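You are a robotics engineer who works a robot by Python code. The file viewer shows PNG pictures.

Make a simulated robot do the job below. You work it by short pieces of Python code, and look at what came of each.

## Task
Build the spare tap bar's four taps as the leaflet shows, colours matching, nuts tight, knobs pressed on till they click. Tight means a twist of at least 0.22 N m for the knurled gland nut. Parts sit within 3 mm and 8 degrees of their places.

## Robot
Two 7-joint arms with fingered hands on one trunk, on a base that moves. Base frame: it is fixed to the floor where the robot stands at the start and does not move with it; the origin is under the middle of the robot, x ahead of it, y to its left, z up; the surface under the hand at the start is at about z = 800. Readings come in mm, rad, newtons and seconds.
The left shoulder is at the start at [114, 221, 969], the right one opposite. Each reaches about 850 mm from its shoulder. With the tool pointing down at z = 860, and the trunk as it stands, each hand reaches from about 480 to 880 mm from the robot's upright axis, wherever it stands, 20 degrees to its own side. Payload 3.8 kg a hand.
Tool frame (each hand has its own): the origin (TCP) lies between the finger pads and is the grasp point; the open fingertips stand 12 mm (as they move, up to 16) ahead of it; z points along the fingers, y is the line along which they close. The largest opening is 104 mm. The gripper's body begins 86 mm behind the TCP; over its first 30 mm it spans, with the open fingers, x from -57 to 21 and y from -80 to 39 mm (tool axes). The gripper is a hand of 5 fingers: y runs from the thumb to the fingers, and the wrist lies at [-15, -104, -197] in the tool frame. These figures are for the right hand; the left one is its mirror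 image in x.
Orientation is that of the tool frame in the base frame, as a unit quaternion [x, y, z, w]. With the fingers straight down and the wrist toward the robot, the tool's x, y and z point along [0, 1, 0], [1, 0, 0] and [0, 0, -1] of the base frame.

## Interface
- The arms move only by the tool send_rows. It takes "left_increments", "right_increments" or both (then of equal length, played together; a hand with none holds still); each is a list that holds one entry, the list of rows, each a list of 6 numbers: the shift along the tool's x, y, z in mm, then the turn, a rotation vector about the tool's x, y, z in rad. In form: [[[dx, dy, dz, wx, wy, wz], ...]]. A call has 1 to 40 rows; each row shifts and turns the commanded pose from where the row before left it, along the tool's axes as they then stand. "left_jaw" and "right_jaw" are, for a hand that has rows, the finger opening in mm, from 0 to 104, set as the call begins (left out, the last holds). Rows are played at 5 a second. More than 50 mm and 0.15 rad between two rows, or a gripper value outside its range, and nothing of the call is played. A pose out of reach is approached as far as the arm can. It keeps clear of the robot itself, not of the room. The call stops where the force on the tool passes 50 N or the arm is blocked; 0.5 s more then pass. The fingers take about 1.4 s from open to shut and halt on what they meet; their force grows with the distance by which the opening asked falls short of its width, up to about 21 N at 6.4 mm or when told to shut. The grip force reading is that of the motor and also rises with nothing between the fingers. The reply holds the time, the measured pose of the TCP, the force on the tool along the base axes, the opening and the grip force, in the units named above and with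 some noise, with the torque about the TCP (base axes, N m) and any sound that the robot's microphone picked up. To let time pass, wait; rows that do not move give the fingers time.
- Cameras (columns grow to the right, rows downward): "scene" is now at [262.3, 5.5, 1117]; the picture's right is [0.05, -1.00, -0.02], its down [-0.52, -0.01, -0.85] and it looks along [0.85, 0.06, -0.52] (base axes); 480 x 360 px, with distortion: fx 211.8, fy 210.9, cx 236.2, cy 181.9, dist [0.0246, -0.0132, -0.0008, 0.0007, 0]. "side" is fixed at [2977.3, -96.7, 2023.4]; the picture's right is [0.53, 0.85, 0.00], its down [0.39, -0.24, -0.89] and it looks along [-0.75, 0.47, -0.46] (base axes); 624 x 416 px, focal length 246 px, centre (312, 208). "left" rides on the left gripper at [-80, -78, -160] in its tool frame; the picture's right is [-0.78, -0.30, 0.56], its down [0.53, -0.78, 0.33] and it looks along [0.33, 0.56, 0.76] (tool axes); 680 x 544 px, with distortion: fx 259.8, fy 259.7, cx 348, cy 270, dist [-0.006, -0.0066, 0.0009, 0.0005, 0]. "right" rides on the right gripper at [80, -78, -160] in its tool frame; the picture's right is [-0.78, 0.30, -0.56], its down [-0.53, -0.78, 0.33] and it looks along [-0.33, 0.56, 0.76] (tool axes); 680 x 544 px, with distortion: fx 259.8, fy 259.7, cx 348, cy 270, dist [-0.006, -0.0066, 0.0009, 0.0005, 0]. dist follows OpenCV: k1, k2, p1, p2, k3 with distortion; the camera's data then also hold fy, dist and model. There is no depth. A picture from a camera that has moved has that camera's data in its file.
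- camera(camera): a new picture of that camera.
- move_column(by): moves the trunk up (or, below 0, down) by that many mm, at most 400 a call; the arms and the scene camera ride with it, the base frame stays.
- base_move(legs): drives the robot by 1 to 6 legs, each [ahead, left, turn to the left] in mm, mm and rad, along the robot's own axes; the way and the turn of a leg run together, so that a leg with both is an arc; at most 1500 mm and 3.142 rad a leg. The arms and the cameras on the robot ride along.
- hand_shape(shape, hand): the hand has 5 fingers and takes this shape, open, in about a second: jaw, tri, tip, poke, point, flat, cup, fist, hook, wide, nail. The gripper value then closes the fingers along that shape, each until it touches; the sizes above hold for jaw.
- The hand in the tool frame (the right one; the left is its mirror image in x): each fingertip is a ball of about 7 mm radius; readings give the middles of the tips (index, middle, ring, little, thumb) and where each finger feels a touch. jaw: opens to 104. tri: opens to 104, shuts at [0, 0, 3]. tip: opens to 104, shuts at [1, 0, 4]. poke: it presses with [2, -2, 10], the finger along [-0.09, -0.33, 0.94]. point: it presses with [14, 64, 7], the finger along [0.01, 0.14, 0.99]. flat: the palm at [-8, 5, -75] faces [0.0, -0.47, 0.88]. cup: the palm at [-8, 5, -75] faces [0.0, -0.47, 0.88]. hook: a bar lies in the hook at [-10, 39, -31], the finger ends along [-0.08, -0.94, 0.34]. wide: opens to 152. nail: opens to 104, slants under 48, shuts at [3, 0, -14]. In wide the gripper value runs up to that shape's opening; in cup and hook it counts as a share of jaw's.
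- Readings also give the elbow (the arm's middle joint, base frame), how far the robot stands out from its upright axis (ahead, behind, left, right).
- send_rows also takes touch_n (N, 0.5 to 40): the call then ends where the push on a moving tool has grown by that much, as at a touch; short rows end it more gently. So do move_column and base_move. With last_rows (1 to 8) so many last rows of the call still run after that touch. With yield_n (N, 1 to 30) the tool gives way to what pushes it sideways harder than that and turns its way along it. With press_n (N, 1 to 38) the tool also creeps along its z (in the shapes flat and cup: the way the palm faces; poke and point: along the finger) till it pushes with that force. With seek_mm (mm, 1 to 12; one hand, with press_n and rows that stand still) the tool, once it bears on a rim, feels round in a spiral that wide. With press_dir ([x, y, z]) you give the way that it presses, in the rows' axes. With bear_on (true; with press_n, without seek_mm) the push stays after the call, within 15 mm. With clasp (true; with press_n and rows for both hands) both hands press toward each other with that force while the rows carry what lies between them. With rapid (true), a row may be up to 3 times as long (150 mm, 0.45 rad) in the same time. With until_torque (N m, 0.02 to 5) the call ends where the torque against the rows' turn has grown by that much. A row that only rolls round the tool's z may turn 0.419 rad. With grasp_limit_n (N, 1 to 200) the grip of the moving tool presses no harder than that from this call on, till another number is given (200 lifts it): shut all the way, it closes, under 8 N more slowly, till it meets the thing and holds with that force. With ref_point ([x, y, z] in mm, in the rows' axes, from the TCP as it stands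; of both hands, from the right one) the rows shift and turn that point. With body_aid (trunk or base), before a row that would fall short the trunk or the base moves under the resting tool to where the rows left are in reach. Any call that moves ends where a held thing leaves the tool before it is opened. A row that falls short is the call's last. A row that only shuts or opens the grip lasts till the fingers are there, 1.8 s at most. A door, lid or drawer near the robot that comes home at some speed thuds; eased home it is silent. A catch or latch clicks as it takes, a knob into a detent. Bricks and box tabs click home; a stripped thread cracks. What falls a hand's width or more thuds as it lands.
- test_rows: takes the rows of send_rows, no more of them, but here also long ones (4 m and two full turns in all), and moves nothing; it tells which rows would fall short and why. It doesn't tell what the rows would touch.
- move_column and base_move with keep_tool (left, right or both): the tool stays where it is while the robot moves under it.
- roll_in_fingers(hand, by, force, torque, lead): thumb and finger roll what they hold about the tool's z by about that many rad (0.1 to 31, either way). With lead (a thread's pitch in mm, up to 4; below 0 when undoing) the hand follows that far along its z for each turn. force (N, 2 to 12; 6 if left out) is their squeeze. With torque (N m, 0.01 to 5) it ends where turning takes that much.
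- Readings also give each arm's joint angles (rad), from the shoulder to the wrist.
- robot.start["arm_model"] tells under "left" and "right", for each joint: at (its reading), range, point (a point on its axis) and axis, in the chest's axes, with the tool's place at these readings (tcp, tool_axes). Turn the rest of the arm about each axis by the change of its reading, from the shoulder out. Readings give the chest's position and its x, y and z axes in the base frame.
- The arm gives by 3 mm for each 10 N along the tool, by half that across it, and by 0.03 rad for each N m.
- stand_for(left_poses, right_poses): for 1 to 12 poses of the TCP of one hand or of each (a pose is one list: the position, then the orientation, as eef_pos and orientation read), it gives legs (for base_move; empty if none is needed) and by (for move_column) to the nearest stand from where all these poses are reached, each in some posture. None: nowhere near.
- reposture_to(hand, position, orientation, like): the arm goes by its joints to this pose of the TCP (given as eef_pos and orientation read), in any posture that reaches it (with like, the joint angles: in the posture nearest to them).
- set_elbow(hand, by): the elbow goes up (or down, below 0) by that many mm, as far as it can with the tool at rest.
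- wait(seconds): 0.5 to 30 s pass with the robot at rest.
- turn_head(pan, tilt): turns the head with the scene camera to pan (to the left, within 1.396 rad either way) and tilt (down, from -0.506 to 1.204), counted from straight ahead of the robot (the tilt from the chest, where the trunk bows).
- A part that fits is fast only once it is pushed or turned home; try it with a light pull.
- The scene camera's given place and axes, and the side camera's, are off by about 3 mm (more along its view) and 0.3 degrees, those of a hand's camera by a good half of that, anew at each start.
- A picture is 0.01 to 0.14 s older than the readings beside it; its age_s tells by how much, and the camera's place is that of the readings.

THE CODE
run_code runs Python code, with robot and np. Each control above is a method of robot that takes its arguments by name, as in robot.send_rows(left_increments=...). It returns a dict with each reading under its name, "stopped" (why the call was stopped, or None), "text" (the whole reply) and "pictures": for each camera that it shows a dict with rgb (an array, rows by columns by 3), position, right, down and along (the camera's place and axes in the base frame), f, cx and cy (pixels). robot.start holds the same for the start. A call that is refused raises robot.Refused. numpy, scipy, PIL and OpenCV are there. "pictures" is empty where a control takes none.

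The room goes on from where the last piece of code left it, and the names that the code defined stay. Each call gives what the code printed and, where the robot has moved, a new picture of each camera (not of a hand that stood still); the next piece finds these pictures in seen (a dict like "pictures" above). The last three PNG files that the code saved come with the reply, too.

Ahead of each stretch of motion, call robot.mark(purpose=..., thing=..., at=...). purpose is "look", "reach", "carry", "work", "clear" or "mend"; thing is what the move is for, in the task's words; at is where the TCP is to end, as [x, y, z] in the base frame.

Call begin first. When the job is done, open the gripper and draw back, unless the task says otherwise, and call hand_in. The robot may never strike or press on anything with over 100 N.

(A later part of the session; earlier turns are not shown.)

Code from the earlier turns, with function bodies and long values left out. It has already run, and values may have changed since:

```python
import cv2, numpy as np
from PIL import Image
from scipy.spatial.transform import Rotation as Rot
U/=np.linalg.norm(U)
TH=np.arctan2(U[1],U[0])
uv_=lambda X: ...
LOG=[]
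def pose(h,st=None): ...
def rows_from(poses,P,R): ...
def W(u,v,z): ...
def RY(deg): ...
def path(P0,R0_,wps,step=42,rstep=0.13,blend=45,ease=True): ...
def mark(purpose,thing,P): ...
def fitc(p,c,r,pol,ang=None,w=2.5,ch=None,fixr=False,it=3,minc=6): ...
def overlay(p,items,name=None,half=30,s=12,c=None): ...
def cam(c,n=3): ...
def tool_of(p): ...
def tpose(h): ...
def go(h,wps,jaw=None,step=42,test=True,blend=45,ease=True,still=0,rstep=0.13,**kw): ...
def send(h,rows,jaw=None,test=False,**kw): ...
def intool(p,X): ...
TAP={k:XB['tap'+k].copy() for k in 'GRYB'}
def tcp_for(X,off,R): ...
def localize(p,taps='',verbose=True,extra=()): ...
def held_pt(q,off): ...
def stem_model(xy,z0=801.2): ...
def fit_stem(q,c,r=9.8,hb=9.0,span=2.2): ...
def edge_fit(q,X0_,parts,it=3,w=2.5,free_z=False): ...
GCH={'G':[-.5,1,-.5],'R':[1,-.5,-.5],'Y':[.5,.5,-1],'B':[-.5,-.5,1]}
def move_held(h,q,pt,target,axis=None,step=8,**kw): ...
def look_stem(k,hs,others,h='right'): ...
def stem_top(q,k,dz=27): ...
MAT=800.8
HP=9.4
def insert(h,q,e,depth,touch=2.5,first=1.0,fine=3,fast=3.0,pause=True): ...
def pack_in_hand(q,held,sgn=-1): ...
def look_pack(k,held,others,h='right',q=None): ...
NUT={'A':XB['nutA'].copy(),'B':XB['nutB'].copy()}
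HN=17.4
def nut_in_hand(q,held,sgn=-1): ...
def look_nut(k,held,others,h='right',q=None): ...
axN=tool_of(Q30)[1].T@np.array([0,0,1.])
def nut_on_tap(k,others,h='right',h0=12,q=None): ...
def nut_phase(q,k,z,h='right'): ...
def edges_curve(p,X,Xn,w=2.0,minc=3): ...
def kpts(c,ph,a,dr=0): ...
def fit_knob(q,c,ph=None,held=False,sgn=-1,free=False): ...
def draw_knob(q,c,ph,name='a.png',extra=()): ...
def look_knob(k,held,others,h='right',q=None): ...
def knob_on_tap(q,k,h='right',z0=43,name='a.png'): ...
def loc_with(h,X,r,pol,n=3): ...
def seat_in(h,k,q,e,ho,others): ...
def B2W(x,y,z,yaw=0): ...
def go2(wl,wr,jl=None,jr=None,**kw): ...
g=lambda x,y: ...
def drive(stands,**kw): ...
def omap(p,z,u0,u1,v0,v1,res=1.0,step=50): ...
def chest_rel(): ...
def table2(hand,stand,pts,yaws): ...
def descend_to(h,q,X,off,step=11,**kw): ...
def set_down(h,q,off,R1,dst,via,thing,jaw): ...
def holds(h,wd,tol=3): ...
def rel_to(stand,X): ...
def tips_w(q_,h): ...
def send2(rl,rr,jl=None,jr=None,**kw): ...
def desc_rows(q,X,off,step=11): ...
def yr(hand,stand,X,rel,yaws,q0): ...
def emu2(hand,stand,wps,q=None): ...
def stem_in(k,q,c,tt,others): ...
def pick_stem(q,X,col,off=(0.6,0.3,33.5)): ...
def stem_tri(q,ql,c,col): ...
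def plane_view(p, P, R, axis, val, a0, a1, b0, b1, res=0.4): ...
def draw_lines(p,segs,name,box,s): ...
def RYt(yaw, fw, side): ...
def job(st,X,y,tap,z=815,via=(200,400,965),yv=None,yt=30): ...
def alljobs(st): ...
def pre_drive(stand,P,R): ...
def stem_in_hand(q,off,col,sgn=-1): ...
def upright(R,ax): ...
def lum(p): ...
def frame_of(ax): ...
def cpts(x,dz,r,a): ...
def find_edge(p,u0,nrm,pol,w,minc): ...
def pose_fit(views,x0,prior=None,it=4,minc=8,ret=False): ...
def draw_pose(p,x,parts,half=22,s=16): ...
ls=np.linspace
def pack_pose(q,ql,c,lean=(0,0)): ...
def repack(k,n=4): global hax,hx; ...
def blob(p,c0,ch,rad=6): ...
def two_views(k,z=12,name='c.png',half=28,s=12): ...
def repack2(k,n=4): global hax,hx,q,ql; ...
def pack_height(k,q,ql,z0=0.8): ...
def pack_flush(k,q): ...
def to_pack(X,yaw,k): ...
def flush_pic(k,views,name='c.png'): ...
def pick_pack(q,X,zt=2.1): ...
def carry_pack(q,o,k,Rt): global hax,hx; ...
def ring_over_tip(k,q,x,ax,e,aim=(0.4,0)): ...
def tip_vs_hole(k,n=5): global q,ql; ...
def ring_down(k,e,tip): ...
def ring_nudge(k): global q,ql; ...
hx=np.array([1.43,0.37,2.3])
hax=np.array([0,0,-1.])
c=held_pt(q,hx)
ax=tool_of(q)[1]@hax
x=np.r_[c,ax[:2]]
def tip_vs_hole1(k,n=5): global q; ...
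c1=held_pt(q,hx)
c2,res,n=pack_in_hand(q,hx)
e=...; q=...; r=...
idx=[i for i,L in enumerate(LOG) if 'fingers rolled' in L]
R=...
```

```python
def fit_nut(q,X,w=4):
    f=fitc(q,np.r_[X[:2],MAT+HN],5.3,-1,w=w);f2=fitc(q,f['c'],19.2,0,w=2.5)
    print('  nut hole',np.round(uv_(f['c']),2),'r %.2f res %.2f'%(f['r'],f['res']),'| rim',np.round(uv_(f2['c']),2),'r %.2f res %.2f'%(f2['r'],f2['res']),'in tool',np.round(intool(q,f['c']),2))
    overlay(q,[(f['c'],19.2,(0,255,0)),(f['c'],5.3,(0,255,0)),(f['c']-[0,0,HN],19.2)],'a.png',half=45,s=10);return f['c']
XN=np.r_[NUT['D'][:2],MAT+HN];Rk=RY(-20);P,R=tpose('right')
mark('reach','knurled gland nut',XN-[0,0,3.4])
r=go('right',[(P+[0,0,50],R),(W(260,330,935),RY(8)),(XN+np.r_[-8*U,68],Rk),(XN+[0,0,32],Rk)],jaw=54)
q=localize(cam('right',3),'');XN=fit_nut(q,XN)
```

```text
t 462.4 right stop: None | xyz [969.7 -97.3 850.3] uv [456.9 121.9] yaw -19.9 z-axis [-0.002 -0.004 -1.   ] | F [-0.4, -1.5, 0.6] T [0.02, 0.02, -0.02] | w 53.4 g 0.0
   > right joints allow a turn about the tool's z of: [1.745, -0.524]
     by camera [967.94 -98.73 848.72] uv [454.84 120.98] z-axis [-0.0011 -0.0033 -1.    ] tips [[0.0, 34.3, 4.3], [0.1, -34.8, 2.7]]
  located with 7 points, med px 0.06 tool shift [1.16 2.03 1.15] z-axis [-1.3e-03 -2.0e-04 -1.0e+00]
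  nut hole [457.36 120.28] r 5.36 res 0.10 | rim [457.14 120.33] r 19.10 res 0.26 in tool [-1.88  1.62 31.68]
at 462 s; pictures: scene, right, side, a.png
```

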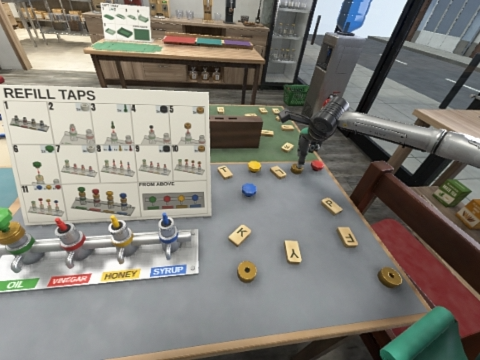

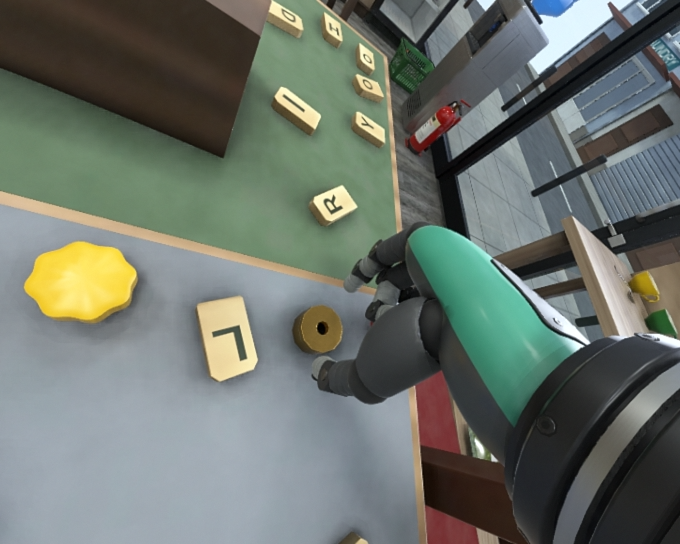

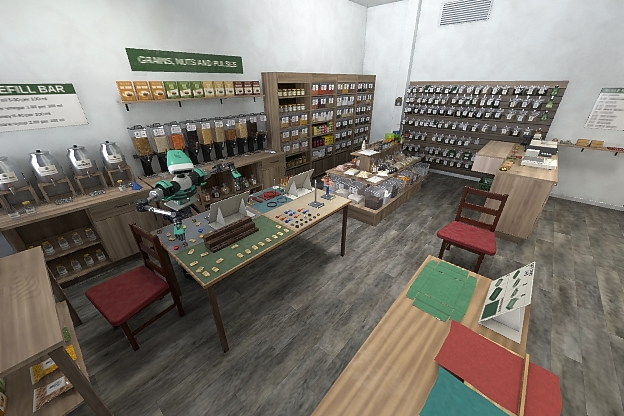

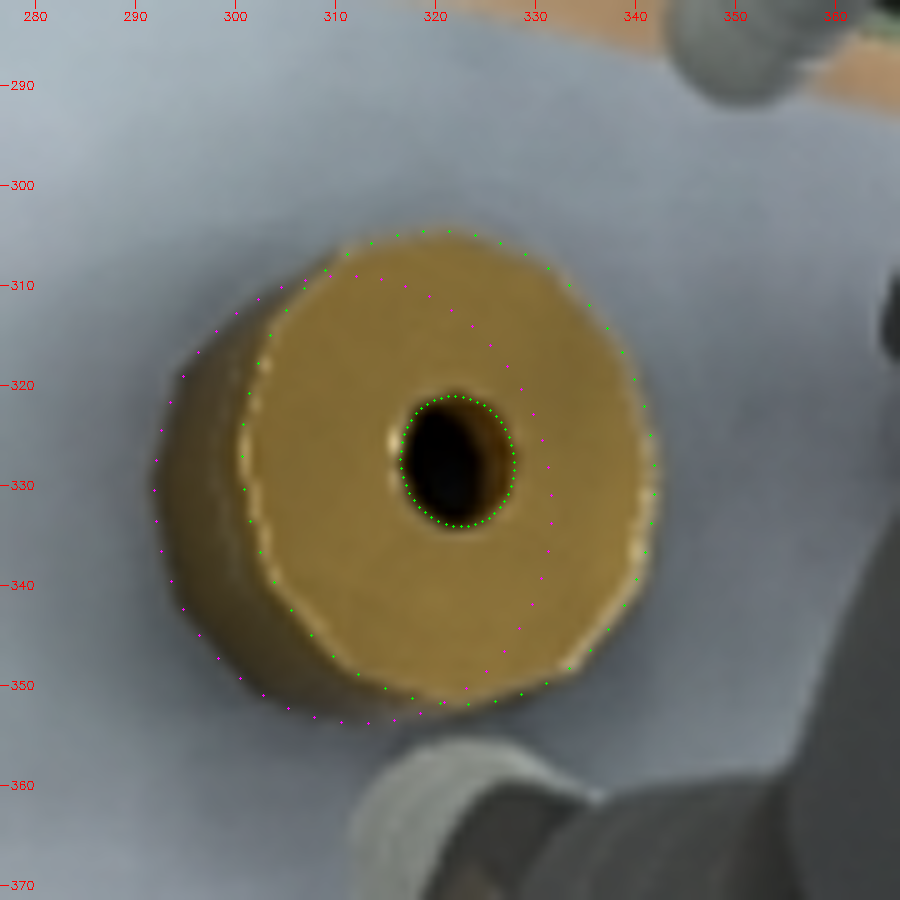

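```python
def nut_flats(q,c,full=True):
    TAP['_']=np.array(c)-[0,0,HN];ph=nut_phase(q,'_',HN);del TAP['_']
    return (ph+15-np.degrees(TH))%30   # table yaw of a flat's normal, mod 30
def pick_nut(q,X,yaw_lo,yaw_hi):
    P,R=tool_of(q);y0=np.degrees(np.arctan2(R[1,1],R[0,1])-TH);fl=nut_flats(q,X)
    cands=[y for y in fl+30*np.arange(-7,7) if yaw_lo<=y<=yaw_hi];y=min(cands,key=lambda y:abs(y-y0));print('  flats at',fl,'yaw',y)
    R1=Rot.from_euler('z',np.radians(y-y0)).as_matrix()@R;tgt=tcp_for(X,[0.2,0.3,-3.4],R1)
    send('right',rows_from(path(P,R,[(tgt+[0,0,16],R1),(tgt,R1)],step=11,blend=5,ease=False),P,R))
    q=localize(cam('right',3),'',verbose=False);c=fit_nut(q,X,3);o=intool(q,c)
    if abs(o[0])>2 or abs(o[1])>3: print('off centre');return q,None
    send('right',[[0]*6],jaw=0,grasp_limit_n=10)
    q=localize(cam('right',3),'',verbose=False);c=fit_nut(q,c,3);return q,intool(q,c)
q,o=pick_nut(q,XN,-42,-5)
```

```text
flats at 20.04490169804234 yaw -9.955098301957658
t 463.7 right stop: None | xyz [972.3 -99.7 814.8] uv [458.7 118.8] yaw -10.3 z-axis [-0.001 -0.004 -1.   ] | F [0.6, 0.0, 0.7] T [-0.03, 0.0, 0.02] | w 53.4 g 0.1
   > right joints allow a turn about the tool's z of: [1.92, -0.349]
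     by camera [ 969.28 -100.25  816.62] uv [455.7  119.15] z-axis [ 3.0e-04 -3.8e-03 -1.0e+00] tips [[0.0, 34.3, 4.3], [0.1, -34.8, 2.7]]
  nut hole [457.44 120.01] r 5.41 res 0.09 | rim [457.35 120.54] r 18.93 res 0.32 in tool [ 0.22  0.47 -2.37]
t 465.0 right stop: None | xyz [972.4 -99.6 814.6] uv [458.9 118.9] yaw -10.3 z-axis [-0.001 -0.004 -1.   ] | F [-0.4, 0.2, -1.3] T [-0.02, 0.03, 0.02] | w 32.1 g 10.2
   > left_mean force: [0.23, 0.14, 0.13]
   > right_mean force: [0.17, -0.3, -0.13]
   > right_touch: [[0.8, 17.9, 3.4], -, -, -, [0.2, -19.7, 3.5]]
   > right joints allow a turn about the tool's z of: [1.92, -0.349]
     by camera [ 969.4  -100.22  816.46] uv [455.82 119.14] z-axis [ 5.0e-04 -4.2e-03 -1.0e+00] tips [[-0.7, 22.1, 3.9], [-0.2, -25.2, 2.7]]
  nut hole [457.18 120.1 ] r 5.42 res 0.09 | rim [457.17 120.65] r 18.79 res 0.30 in tool [ 0.21  0.16 -2.43]
at 465 s; pictures: scene, right, side, a.png
```

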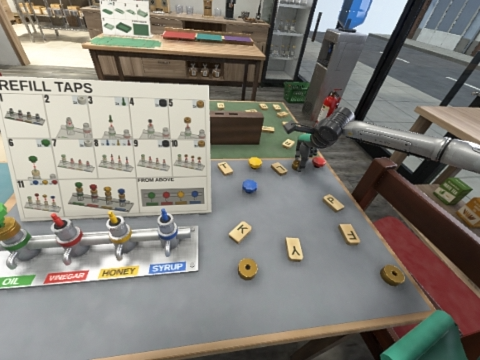

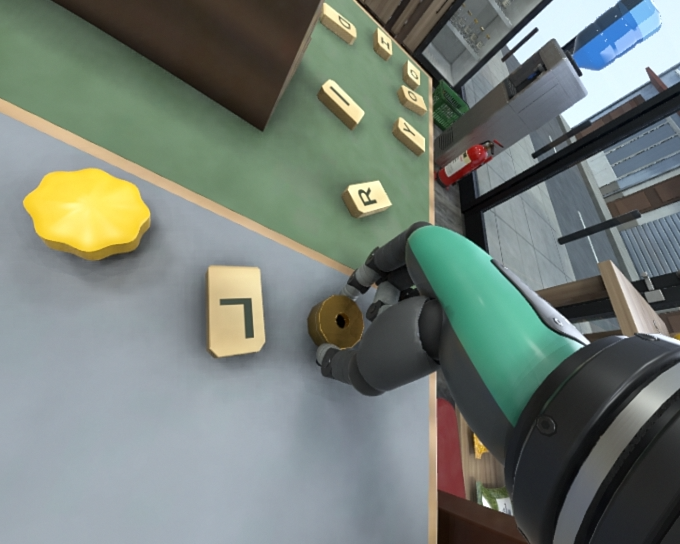

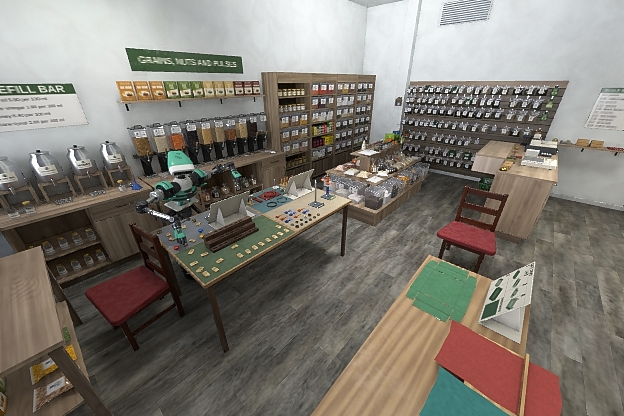

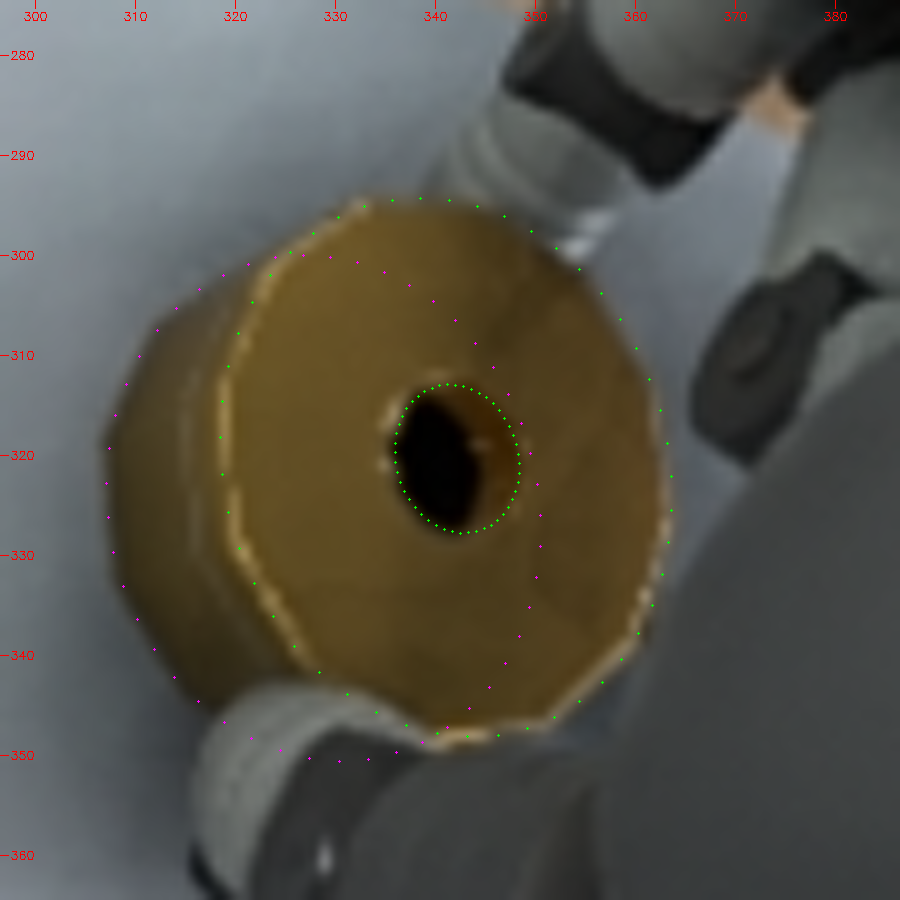

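```python
def nut_pose(q,ql,c,lean=(0,0)):
    vr=[(0,19.2,0,-np.r_[ls(-0.4,1.9,30),ls(2.7,5.0,30)]),(-HN,19.2,0,-ls(-0.1,1.2,24)),(0,5.4,0,ls(0,6.28,24))]
    vl=[(0,19.2,0,np.r_[ls(-0.9,0.9,20),np.pi+ls(-0.7,0.7,16)]),(-HN,19.2,0,ls(-1.1,1.1,24)),(0,5.4,0,ls(0,6.28,16))]
    views=[(q,vr)]+([(ql,vl)] if ql is not None else []);x0=np.r_[c,lean]
    x,res,n=pose_fit(views,x0,minc=4,prior=(lambda x:np.r_[(x[3:]-x0[3:])*10,(x[2]-x0[2])*(0.1 if ql is not None else 3)]));ax=frame_of(np.r_[x[3:],1])[2]
    print('  nut top in tool',np.round(intool(q,x[:3]),2),'lean deg',np.round(np.degrees(x[3:]),1),'res %.2f'%res,n)
    pa=[(0,19.2),(0,5.4),(-HN,19.2)];Image.fromarray(np.hstack([draw_pose(p,x,pa,half=38,s=9) for p,_ in views])).save('c.png')
    return x,ax
def carry_nut(q,o,k,via,Rt=RY(30)):
    global axN
    axN=tool_of(q)[1].T@[0,0,1.]
    P,R=tpose('right');Pg=tcp_for(TAP[k]+[0,0,34+HN],o,Rt);mark('carry','knurled gland nut',Pg);v=uv_(TAP[k])[1]
    w=[(P+[0,0,60],R)]+via
    if v>560:w.append((W(199,v-45,975),Rt))
    go('right',w+[(Pg+[0,0,22],Rt),(Pg,Rt)])
    return look_nut(k,o,'')
q,e,ho=carry_nut(q,o,'R',[(W(300,280,940),RY(5)),(W(205,430,975),RY(18))])
ql=localize(cam('left',4),'',verbose=False);x,ax=nut_pose(q,ql,held_pt(q,ho));print(x[:3]-HN*ax-TAP['R'])
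```

```text
t 469.5 right stop: None | xyz [560.2 376.  936.6] uv [198.3 691.8] yaw 30.1 z-axis [-0.005 -0.002 -1.   ] | F [-0.7, 0.5, -0.1] T [-0.02, 0.0, 0.0] | w 32.0 g 9.5
   > right_touch: [[0.1, 18.3, 4.1], -, -, -, [-0.6, -19.7, 3.2]]
   > right joints allow a turn about the tool's z of: [1.396, -0.873]
     by camera [560.94 374.74 937.11] uv [198.62 690.35] z-axis [-0.0028 -0.003  -1.    ] tips [[-0.7, 22.1, 3.9], [-0.2, -25.2, 2.7]]
  in tool [ 0.55 -0.06 -2.43] res 0.21 r 18.94 | underside - mouth [-1.31 -0.15 33.27] z-axis [-0.0051 -0.0023 -1.    ]
  nut top in tool [ 0.18  0.2  -1.58] lean deg [1.  0.4] res 0.31 166
[-1.16903072 -0.34374299 32.42631904]
at 469 s; pictures: scene, right, side, a.png, c.png
```

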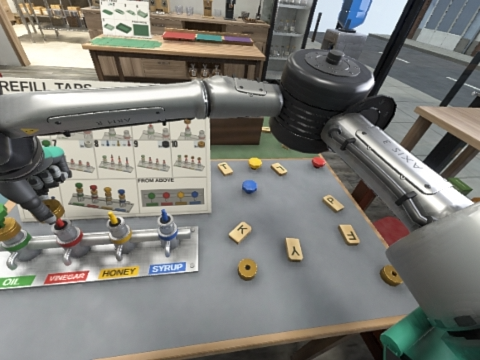

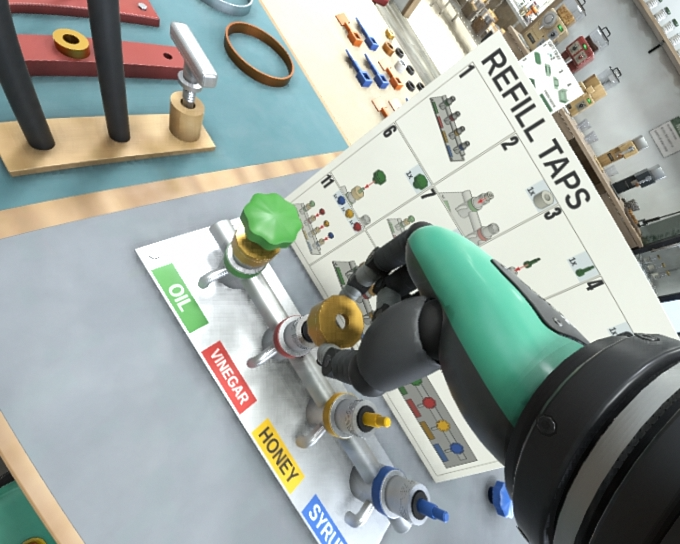

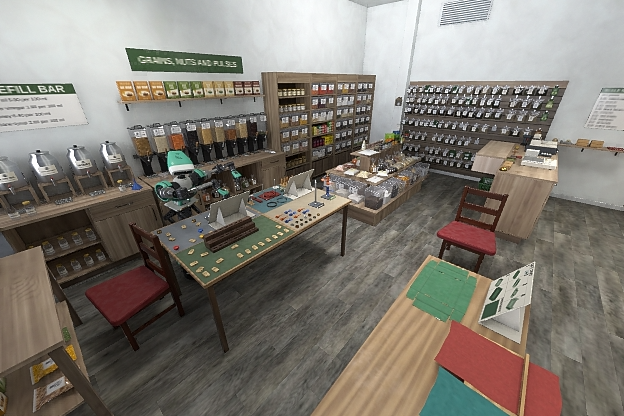

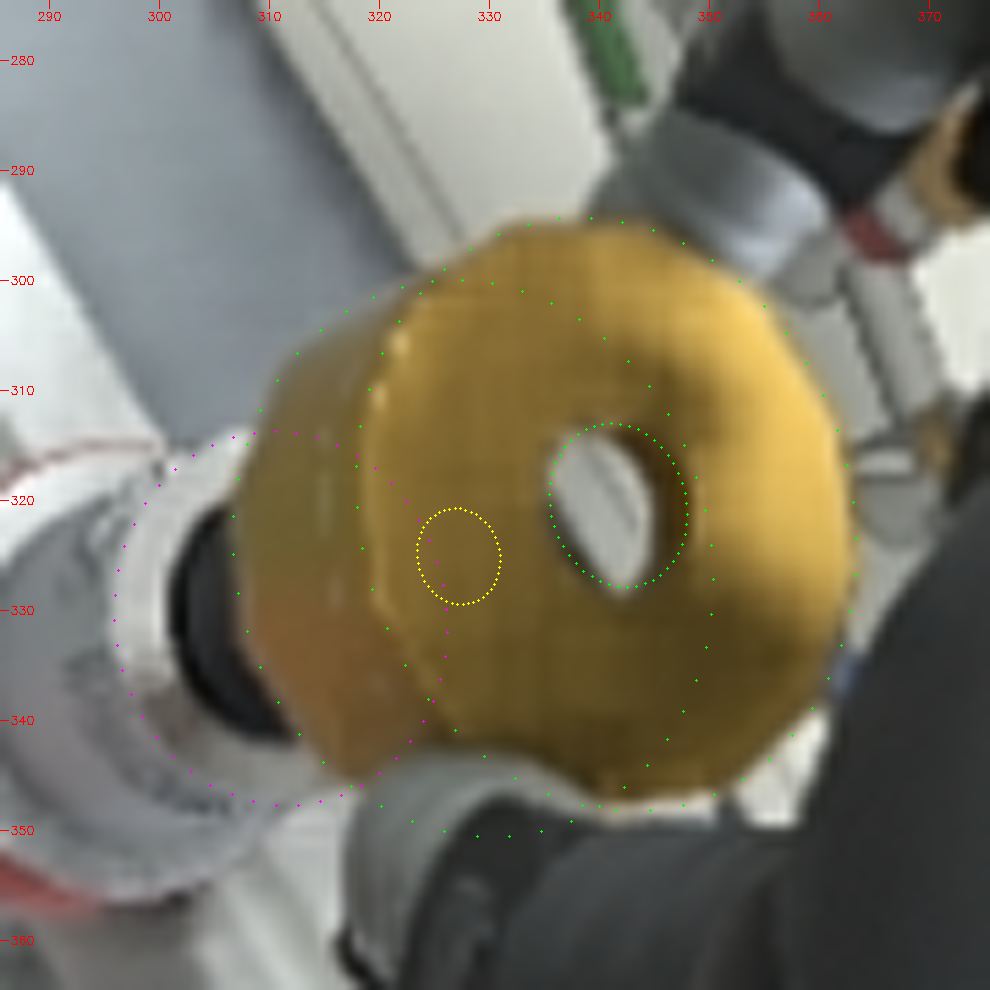

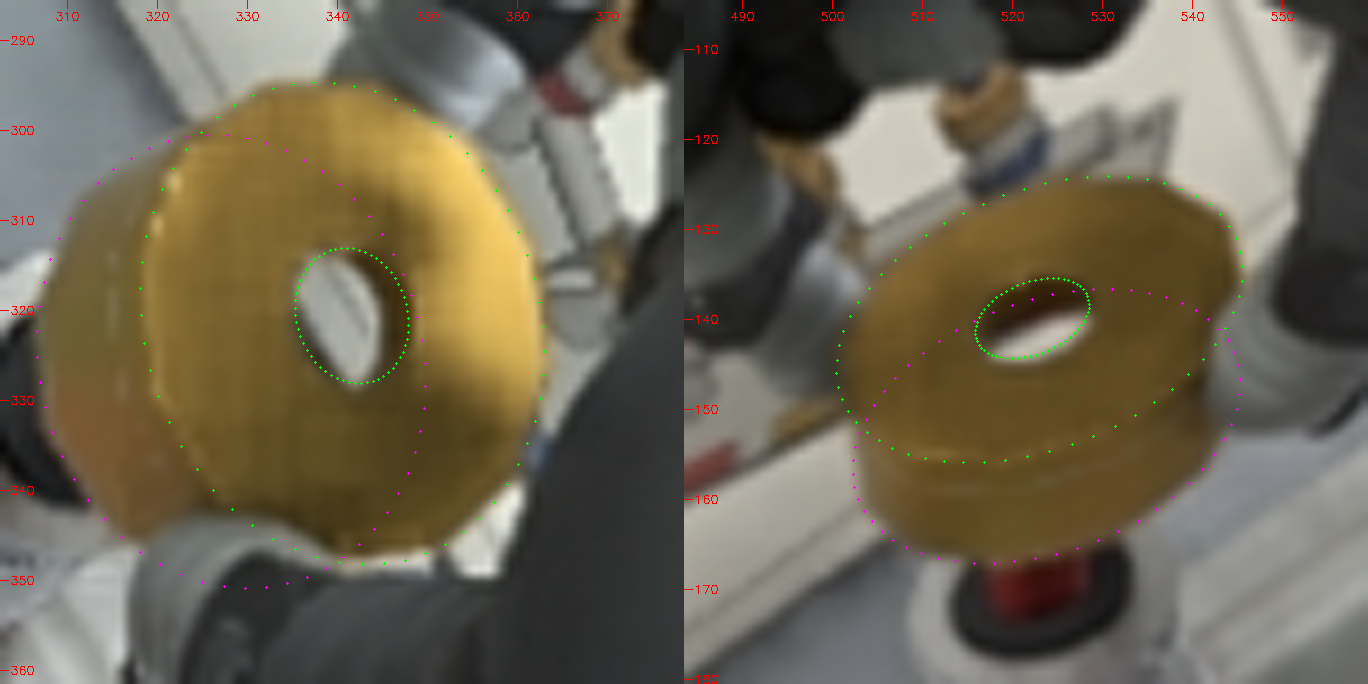

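```python
def nut_down(k,q,ho,aim=(0.3,0)):
    R=tool_of(q)[1];b=held_pt(q,ho)-R@axN*HN
    P=tool_of(q)[0];a=R@axN;Rd=Rot.from_rotvec(np.cross(a,[0,0,1.])).as_matrix();z0=b[2]-TAP[k][2]
    poses=[(TAP[k]+[aim[0],aim[1],z]+Rd@(P-b),Rd@R) for z in (min(z0-3,30),24,19,15,11,7)]
    r=send('right',rows_from(poses,P,R),touch_n=2.5)
    q,e,ho=look_nut(k,ho,'');t=stem_top(q,k,28.0)-TAP[k];print('  tip - axis',np.round(t,2))
    return r,q,e,ho,t
ho=(ho+intool(q,x[:3]))/2
r,q,e,ho,t=nut_down('R',q,ho)
```

```text
t 471.1 right stop: None | xyz [563.  376.1 912.8] uv [201.  691.1] yaw 30.1 z-axis [ 0.004  0.    -1.   ] | F [0.1, -0.1, -1.9] T [0.02, -0.01, -0.01] | w 32.0 g 9.9
   > right_touch: [[0.0, 17.9, 3.4], -, -, -, [0.0, -19.7, 2.4]]
   > right joints allow a turn about the tool's z of: [1.396, -0.873]
     by camera [563.1  373.81 911.42] uv [200.43 688.85] z-axis [ 0.0045  0.001  -1.    ] tips [[-0.7, 22.1, 3.9], [-0.2, -25.2, 2.7]]
  in tool [ 0.16  0.33 -2.01] res 0.23 r 19.20 | underside - mouth [ 1.63 -0.04  7.72] z-axis [ 3.8e-03  1.0e-04 -1.0e+00]
  tip - axis [ 0.22  0.24 28.  ]
at 471 s; pictures: scene, right, side, a.png
```

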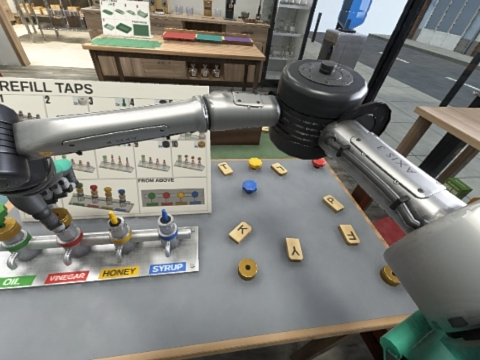

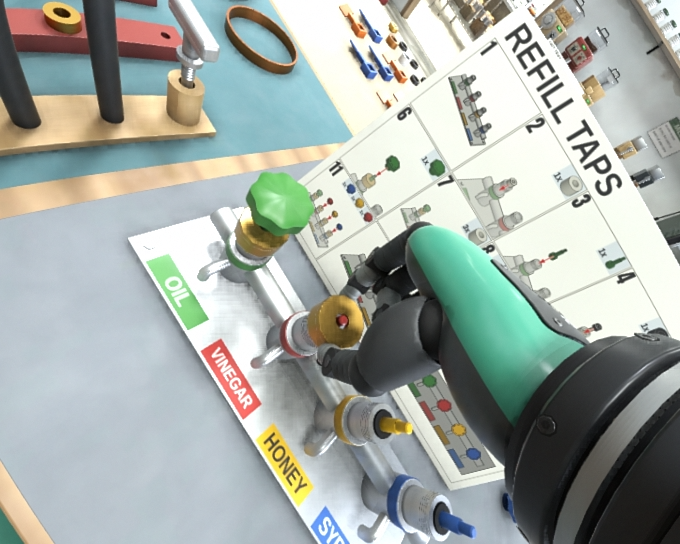

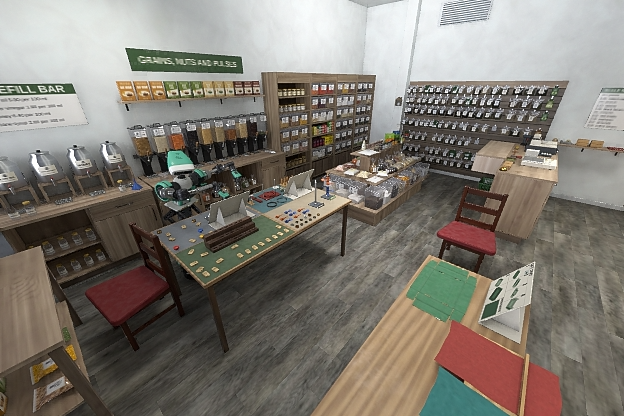

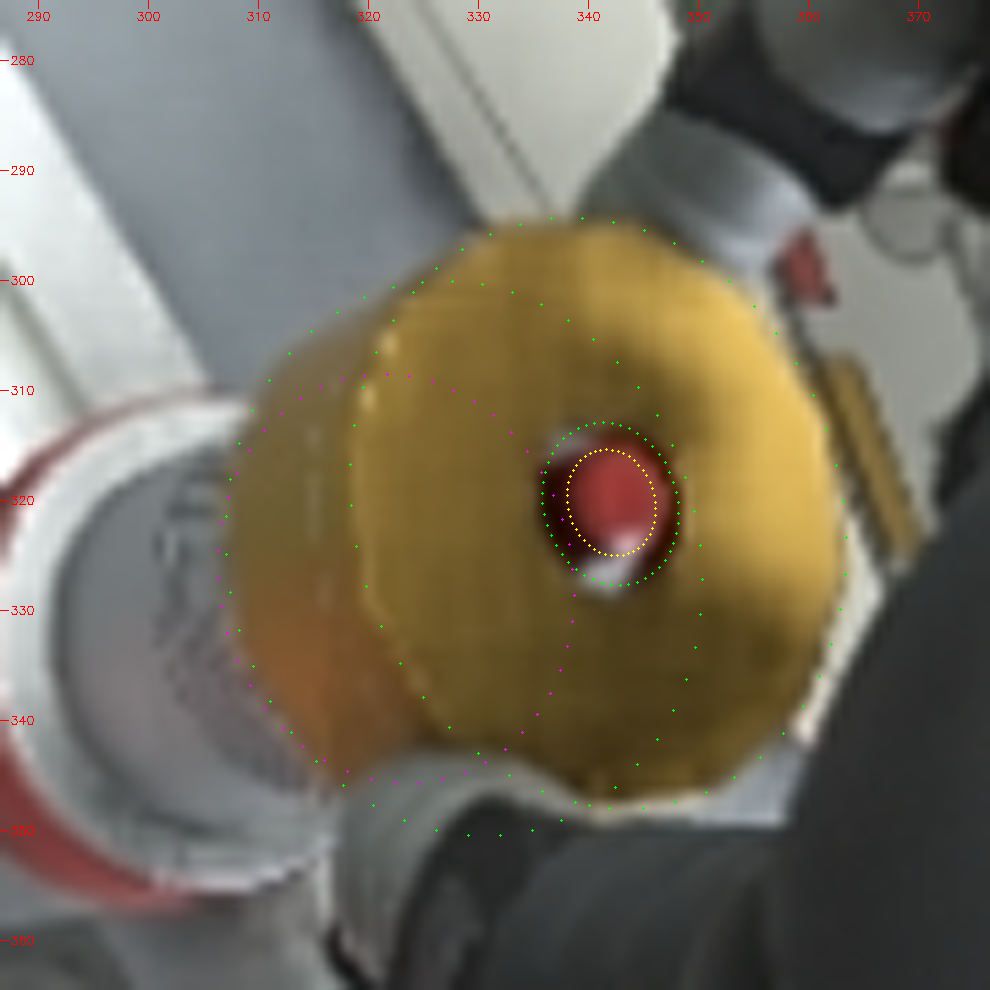

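```python
def nut_seat(k,q,e,ho):
    e2=e.copy();e2[:2]=(e[:2]-[0.15,0])*0.75
    r=insert('right',q,e2-[0,0,4.5],13,first=1.5,fine=3,fast=1.5,touch=3,pause=np.linalg.norm(e[:2])>0.5)
    q,e,ho=look_nut(k,ho,'');return r,q,e,ho
r,q,e,ho=nut_seat('R',q,e,ho)
```

```text
t 473.0 right stop: stopped in row 7 (right hand): the force on the tool changed by as much as was asked; the commanded pose now lies on the row's line, as far along as the tool got | xyz [562.9 375.1 908.4] uv [200.6 690.1] yaw 30.1 z-axis [ 0.004  0.    -1.   ] | F [-0.1, -0.9, -0.8] T [0.04, -0.02, 0.01] | w 31.4 g 9.7
   > right_touch: [[-0.3, 17.7, 3.5], -, -, -, [-0.5, -19.1, 2.5]]
   > right joints allow a turn about the tool's z of: [1.396, -0.873]
   > stopped in row 7 (right hand): the force on the tool changed by as much as was asked; the commanded pose now lies on the row's line, as far along as the tool got
     by camera [560.56 375.05 908.67] uv [198.35 690.75] z-axis [ 0.0049  0.0014 -1.    ] tips [[-0.7, 22.1, 3.9], [-0.2, -25.2, 2.7]]
  in tool [ 0.3   0.26 -2.01] res 0.25 r 19.51 | underside - mouth [-0.06  0.07  4.37] z-axis [ 4.1e-03  2.0e-04 -1.0e+00]
at 473 s; pictures: scene, right, side, a.png
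```

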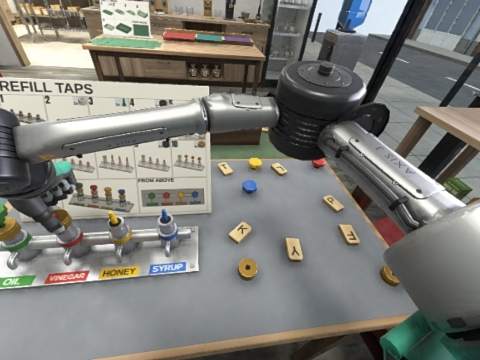

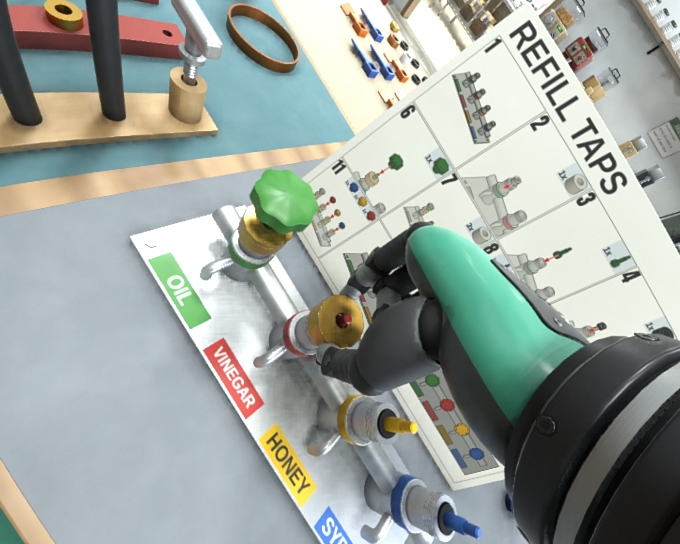

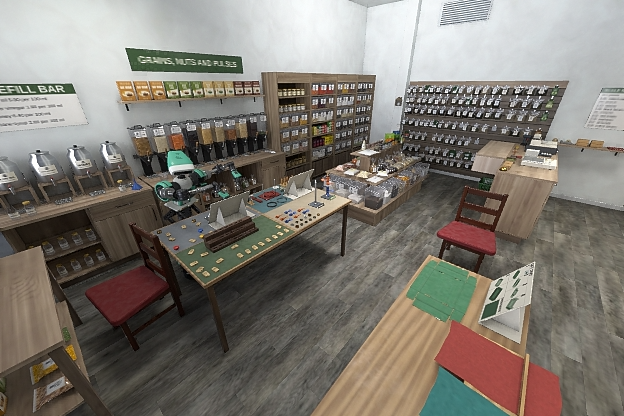

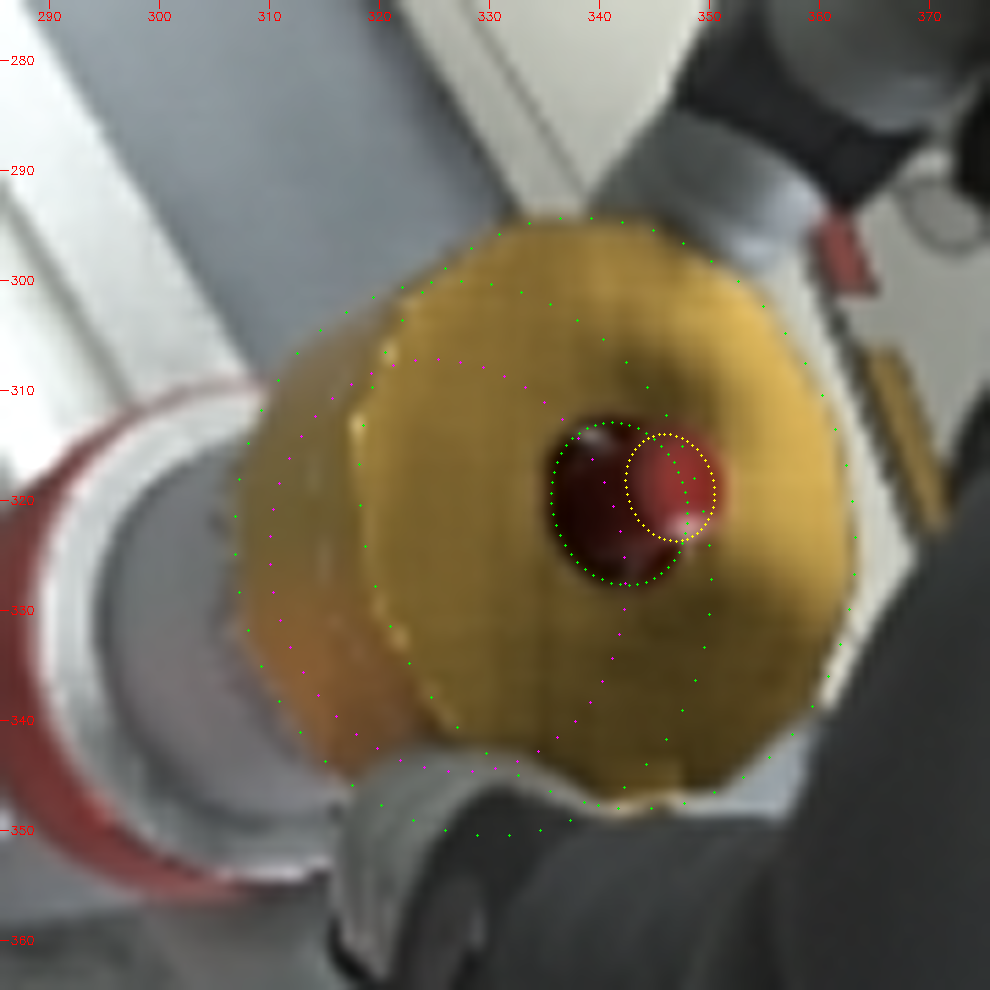

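```python
ql=localize(cam('left',6),'',verbose=False);q=localize(cam('right',6),'',verbose=False)
def nut_pose2(q,ql,c,k):
    vr=[(0,19.2,0,-np.r_[ls(-0.4,1.9,30),ls(2.7,5.0,30)]),(-HN,19.2,0,-ls(-0.1,1.2,24)),(0,5.4,1,ls(-1.5,1.5,24))]
    vl=[(0,19.2,0,np.r_[ls(-0.9,0.9,20),np.pi+ls(-0.7,0.7,16)]),(-HN,19.2,0,ls(-1.1,1.1,24)),(0,5.4,1,ls(-1.4,1.4,16))]
    x0=np.r_[c,0,0];x,res,n=pose_fit([(q,vr),(ql,vl)],x0,minc=4,prior=lambda x:x[3:]*10)
    print('  nut top - mouth',np.round(x[:3]-TAP[k],2),'in tool',np.round(intool(q,x[:3]),2),'lean',np.round(np.degrees(x[3:]),1),'res %.2f'%res);return x
x=nut_pose2(q,ql,held_pt(q,ho),'R')
ims=[]
for p in (q,ql):
    p2=dict(p);p2['rgb']=np.clip(255*(p['rgb']/200.)**0.6,0,255).astype(np.uint8);p2.pop('rgbf',None)
    ims.append(overlay(p2,[(x[:3],5.4,(0,255,0)),(np.r_[x[:2],TAP['R'][2]+27.8],3.4,(0,255,255))],half=14,s=25))
Image.fromarray(np.hstack(ims)).save('c.png')
```

```text
nut top - mouth [-0.04  0.22 21.41] in tool [ 0.39  0.38 -1.64] lean [-2.2 -0.2] res 0.32
at 473 s; pictures: c.png
```

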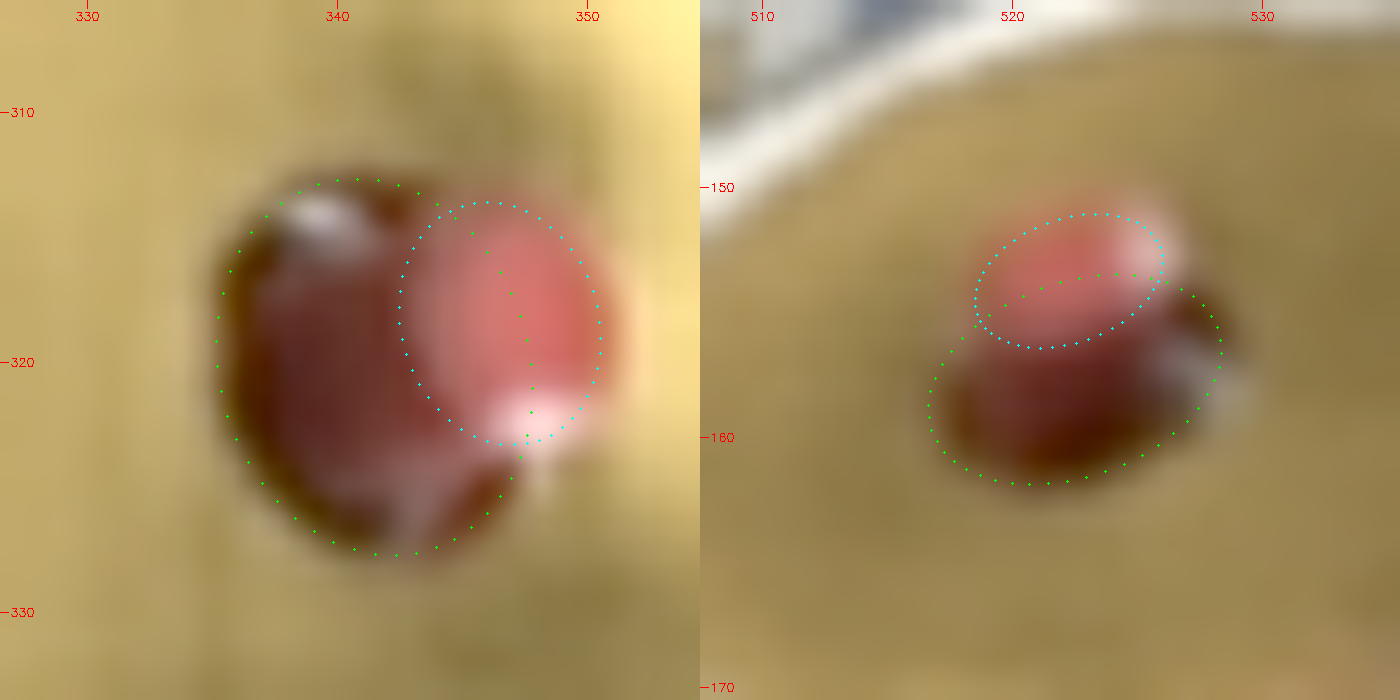

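```python
R=tool_of(q)[1];ho=intool(q,x[:3])
r=send('right',[list(R.T@[0.1,-0.05,-0.8])+[0,0,0]]*3+[list(R.T@[0,0,-1.5])+[0,0,0]]*7,touch_n=3)
q,e,ho=look_nut('R',ho,'')
```

```text
t 474.4 right stop: stopped in row 4 (right hand): the force on the tool changed by as much as was asked; the commanded pose now lies on the row's line, as far along as the tool got | xyz [563.2 374.8 908.3] uv [200.8 689.8] yaw 30.1 z-axis [ 0.004  0.    -1.   ] | F [-0.6, 0.6, 0.3] T [0.04, 0.0, 0.02] | w 31.5 g 9.7
   > right_touch: [[-0.4, 18.6, 4.2], -, -, -, [-0.2, -19.9, 2.7]]
   > right joints allow a turn about the tool's z of: [1.396, -0.873]
   > stopped in row 4 (right hand): the force on the tool changed by as much as was asked; the commanded pose now lies on the row's line, as far along as the tool got
     by camera [560.81 374.76 908.5 ] uv [198.51 690.41] z-axis [ 0.0052  0.0016 -1.    ] tips [[-0.7, 22.1, 3.9], [-0.2, -25.2, 2.7]]
  in tool [ 0.12  0.37 -1.64] res 0.28 r 19.64 | underside - mouth [ 0.46 -0.14  3.83] z-axis [ 4.2e-03  3.0e-04 -1.0e+00]
at 474 s; pictures: scene, side, a.png
```

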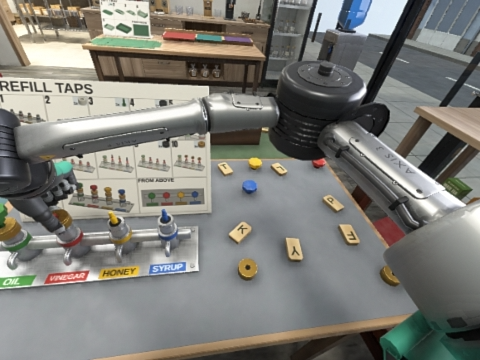

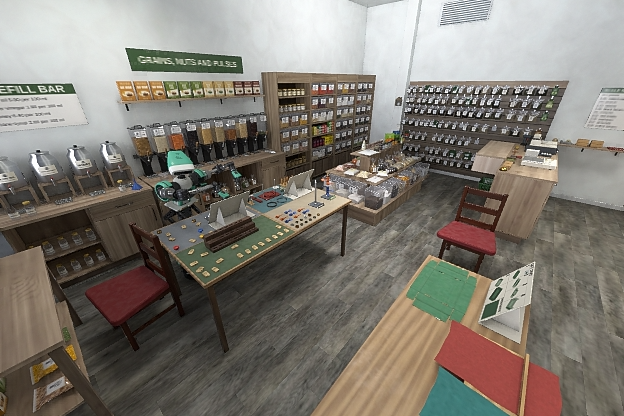

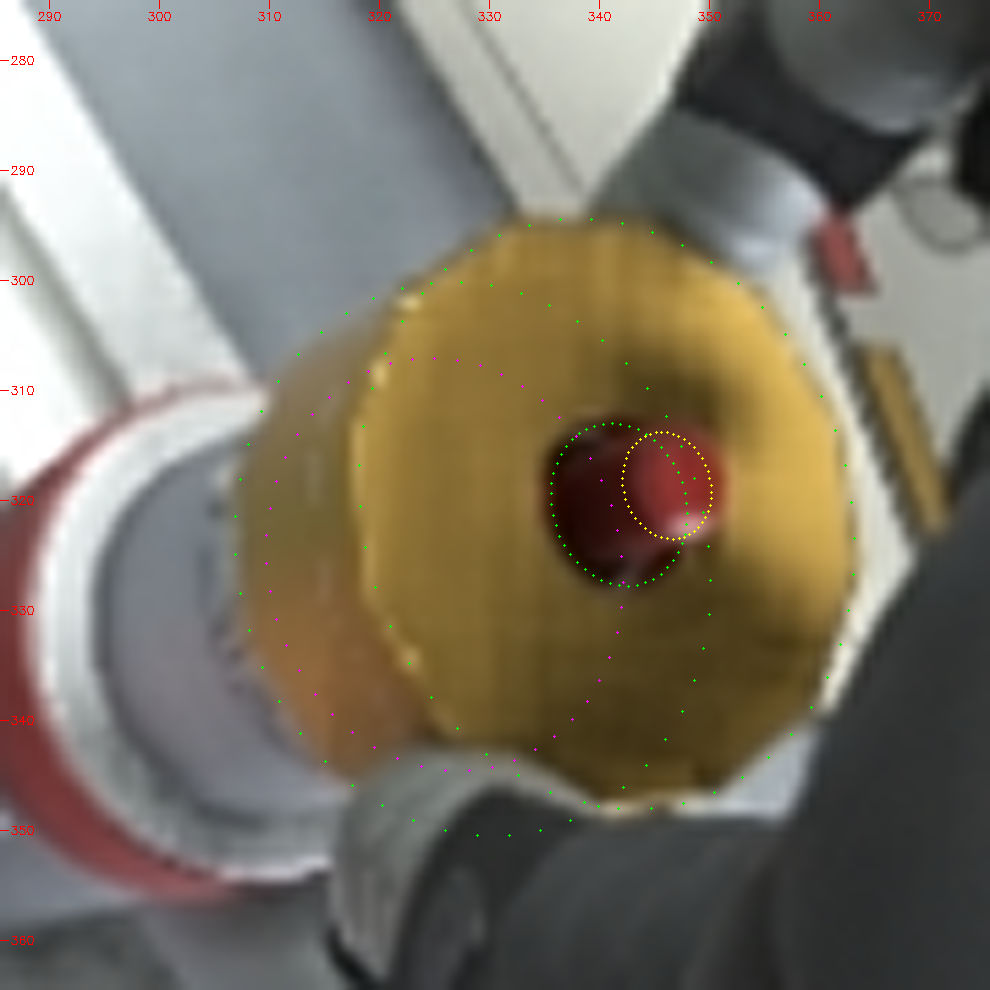

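```python
P,R=tool_of(q);mark('mend','knurled gland nut',TAP['R']+[0,0,12])
w=R.T@np.array([0.008,0.022,0])
rows=[list(R.T@[0,0,1.2])+list(w/2),list(R.T@[0.45,-0.5,0])+list(w/2),[0]*6]+[list(R.T@[0,0,-1.0])+[0,0,0]]*4
r=send('right',rows,touch_n=3)
q,e,ho=look_nut('R',ho,'')
```

```text
t 476.0 right stop: None | xyz [561.6 374.6 904.7] uv [199.2 690. ] yaw 30.2 z-axis [-0.018  0.009 -1.   ] | F [0.7, -0.1, -1.0] T [-0.02, 0.01, -0.01] | w 31.8 g 10.5
   > right_touch: [[0.2, 17.9, 3.5], -, -, -, [-1.4, -20.3, 2.6]]
   > right joints allow a turn about the tool's z of: [1.571, -0.873]
     by camera [561.61 374.25 904.7 ] uv [199.13 689.69] z-axis [-0.0185  0.0084 -0.9998] tips [[-0.7, 22.1, 3.9], [-0.8, -24.7, 2.3]]
  in tool [-0.08  0.57 -1.64] res 0.24 r 19.14 | underside - mouth [ 0.97 -0.62  0.72] z-axis [-0.0196  0.0095 -0.9998]
at 476 s; pictures: scene, right, side, a.png
```

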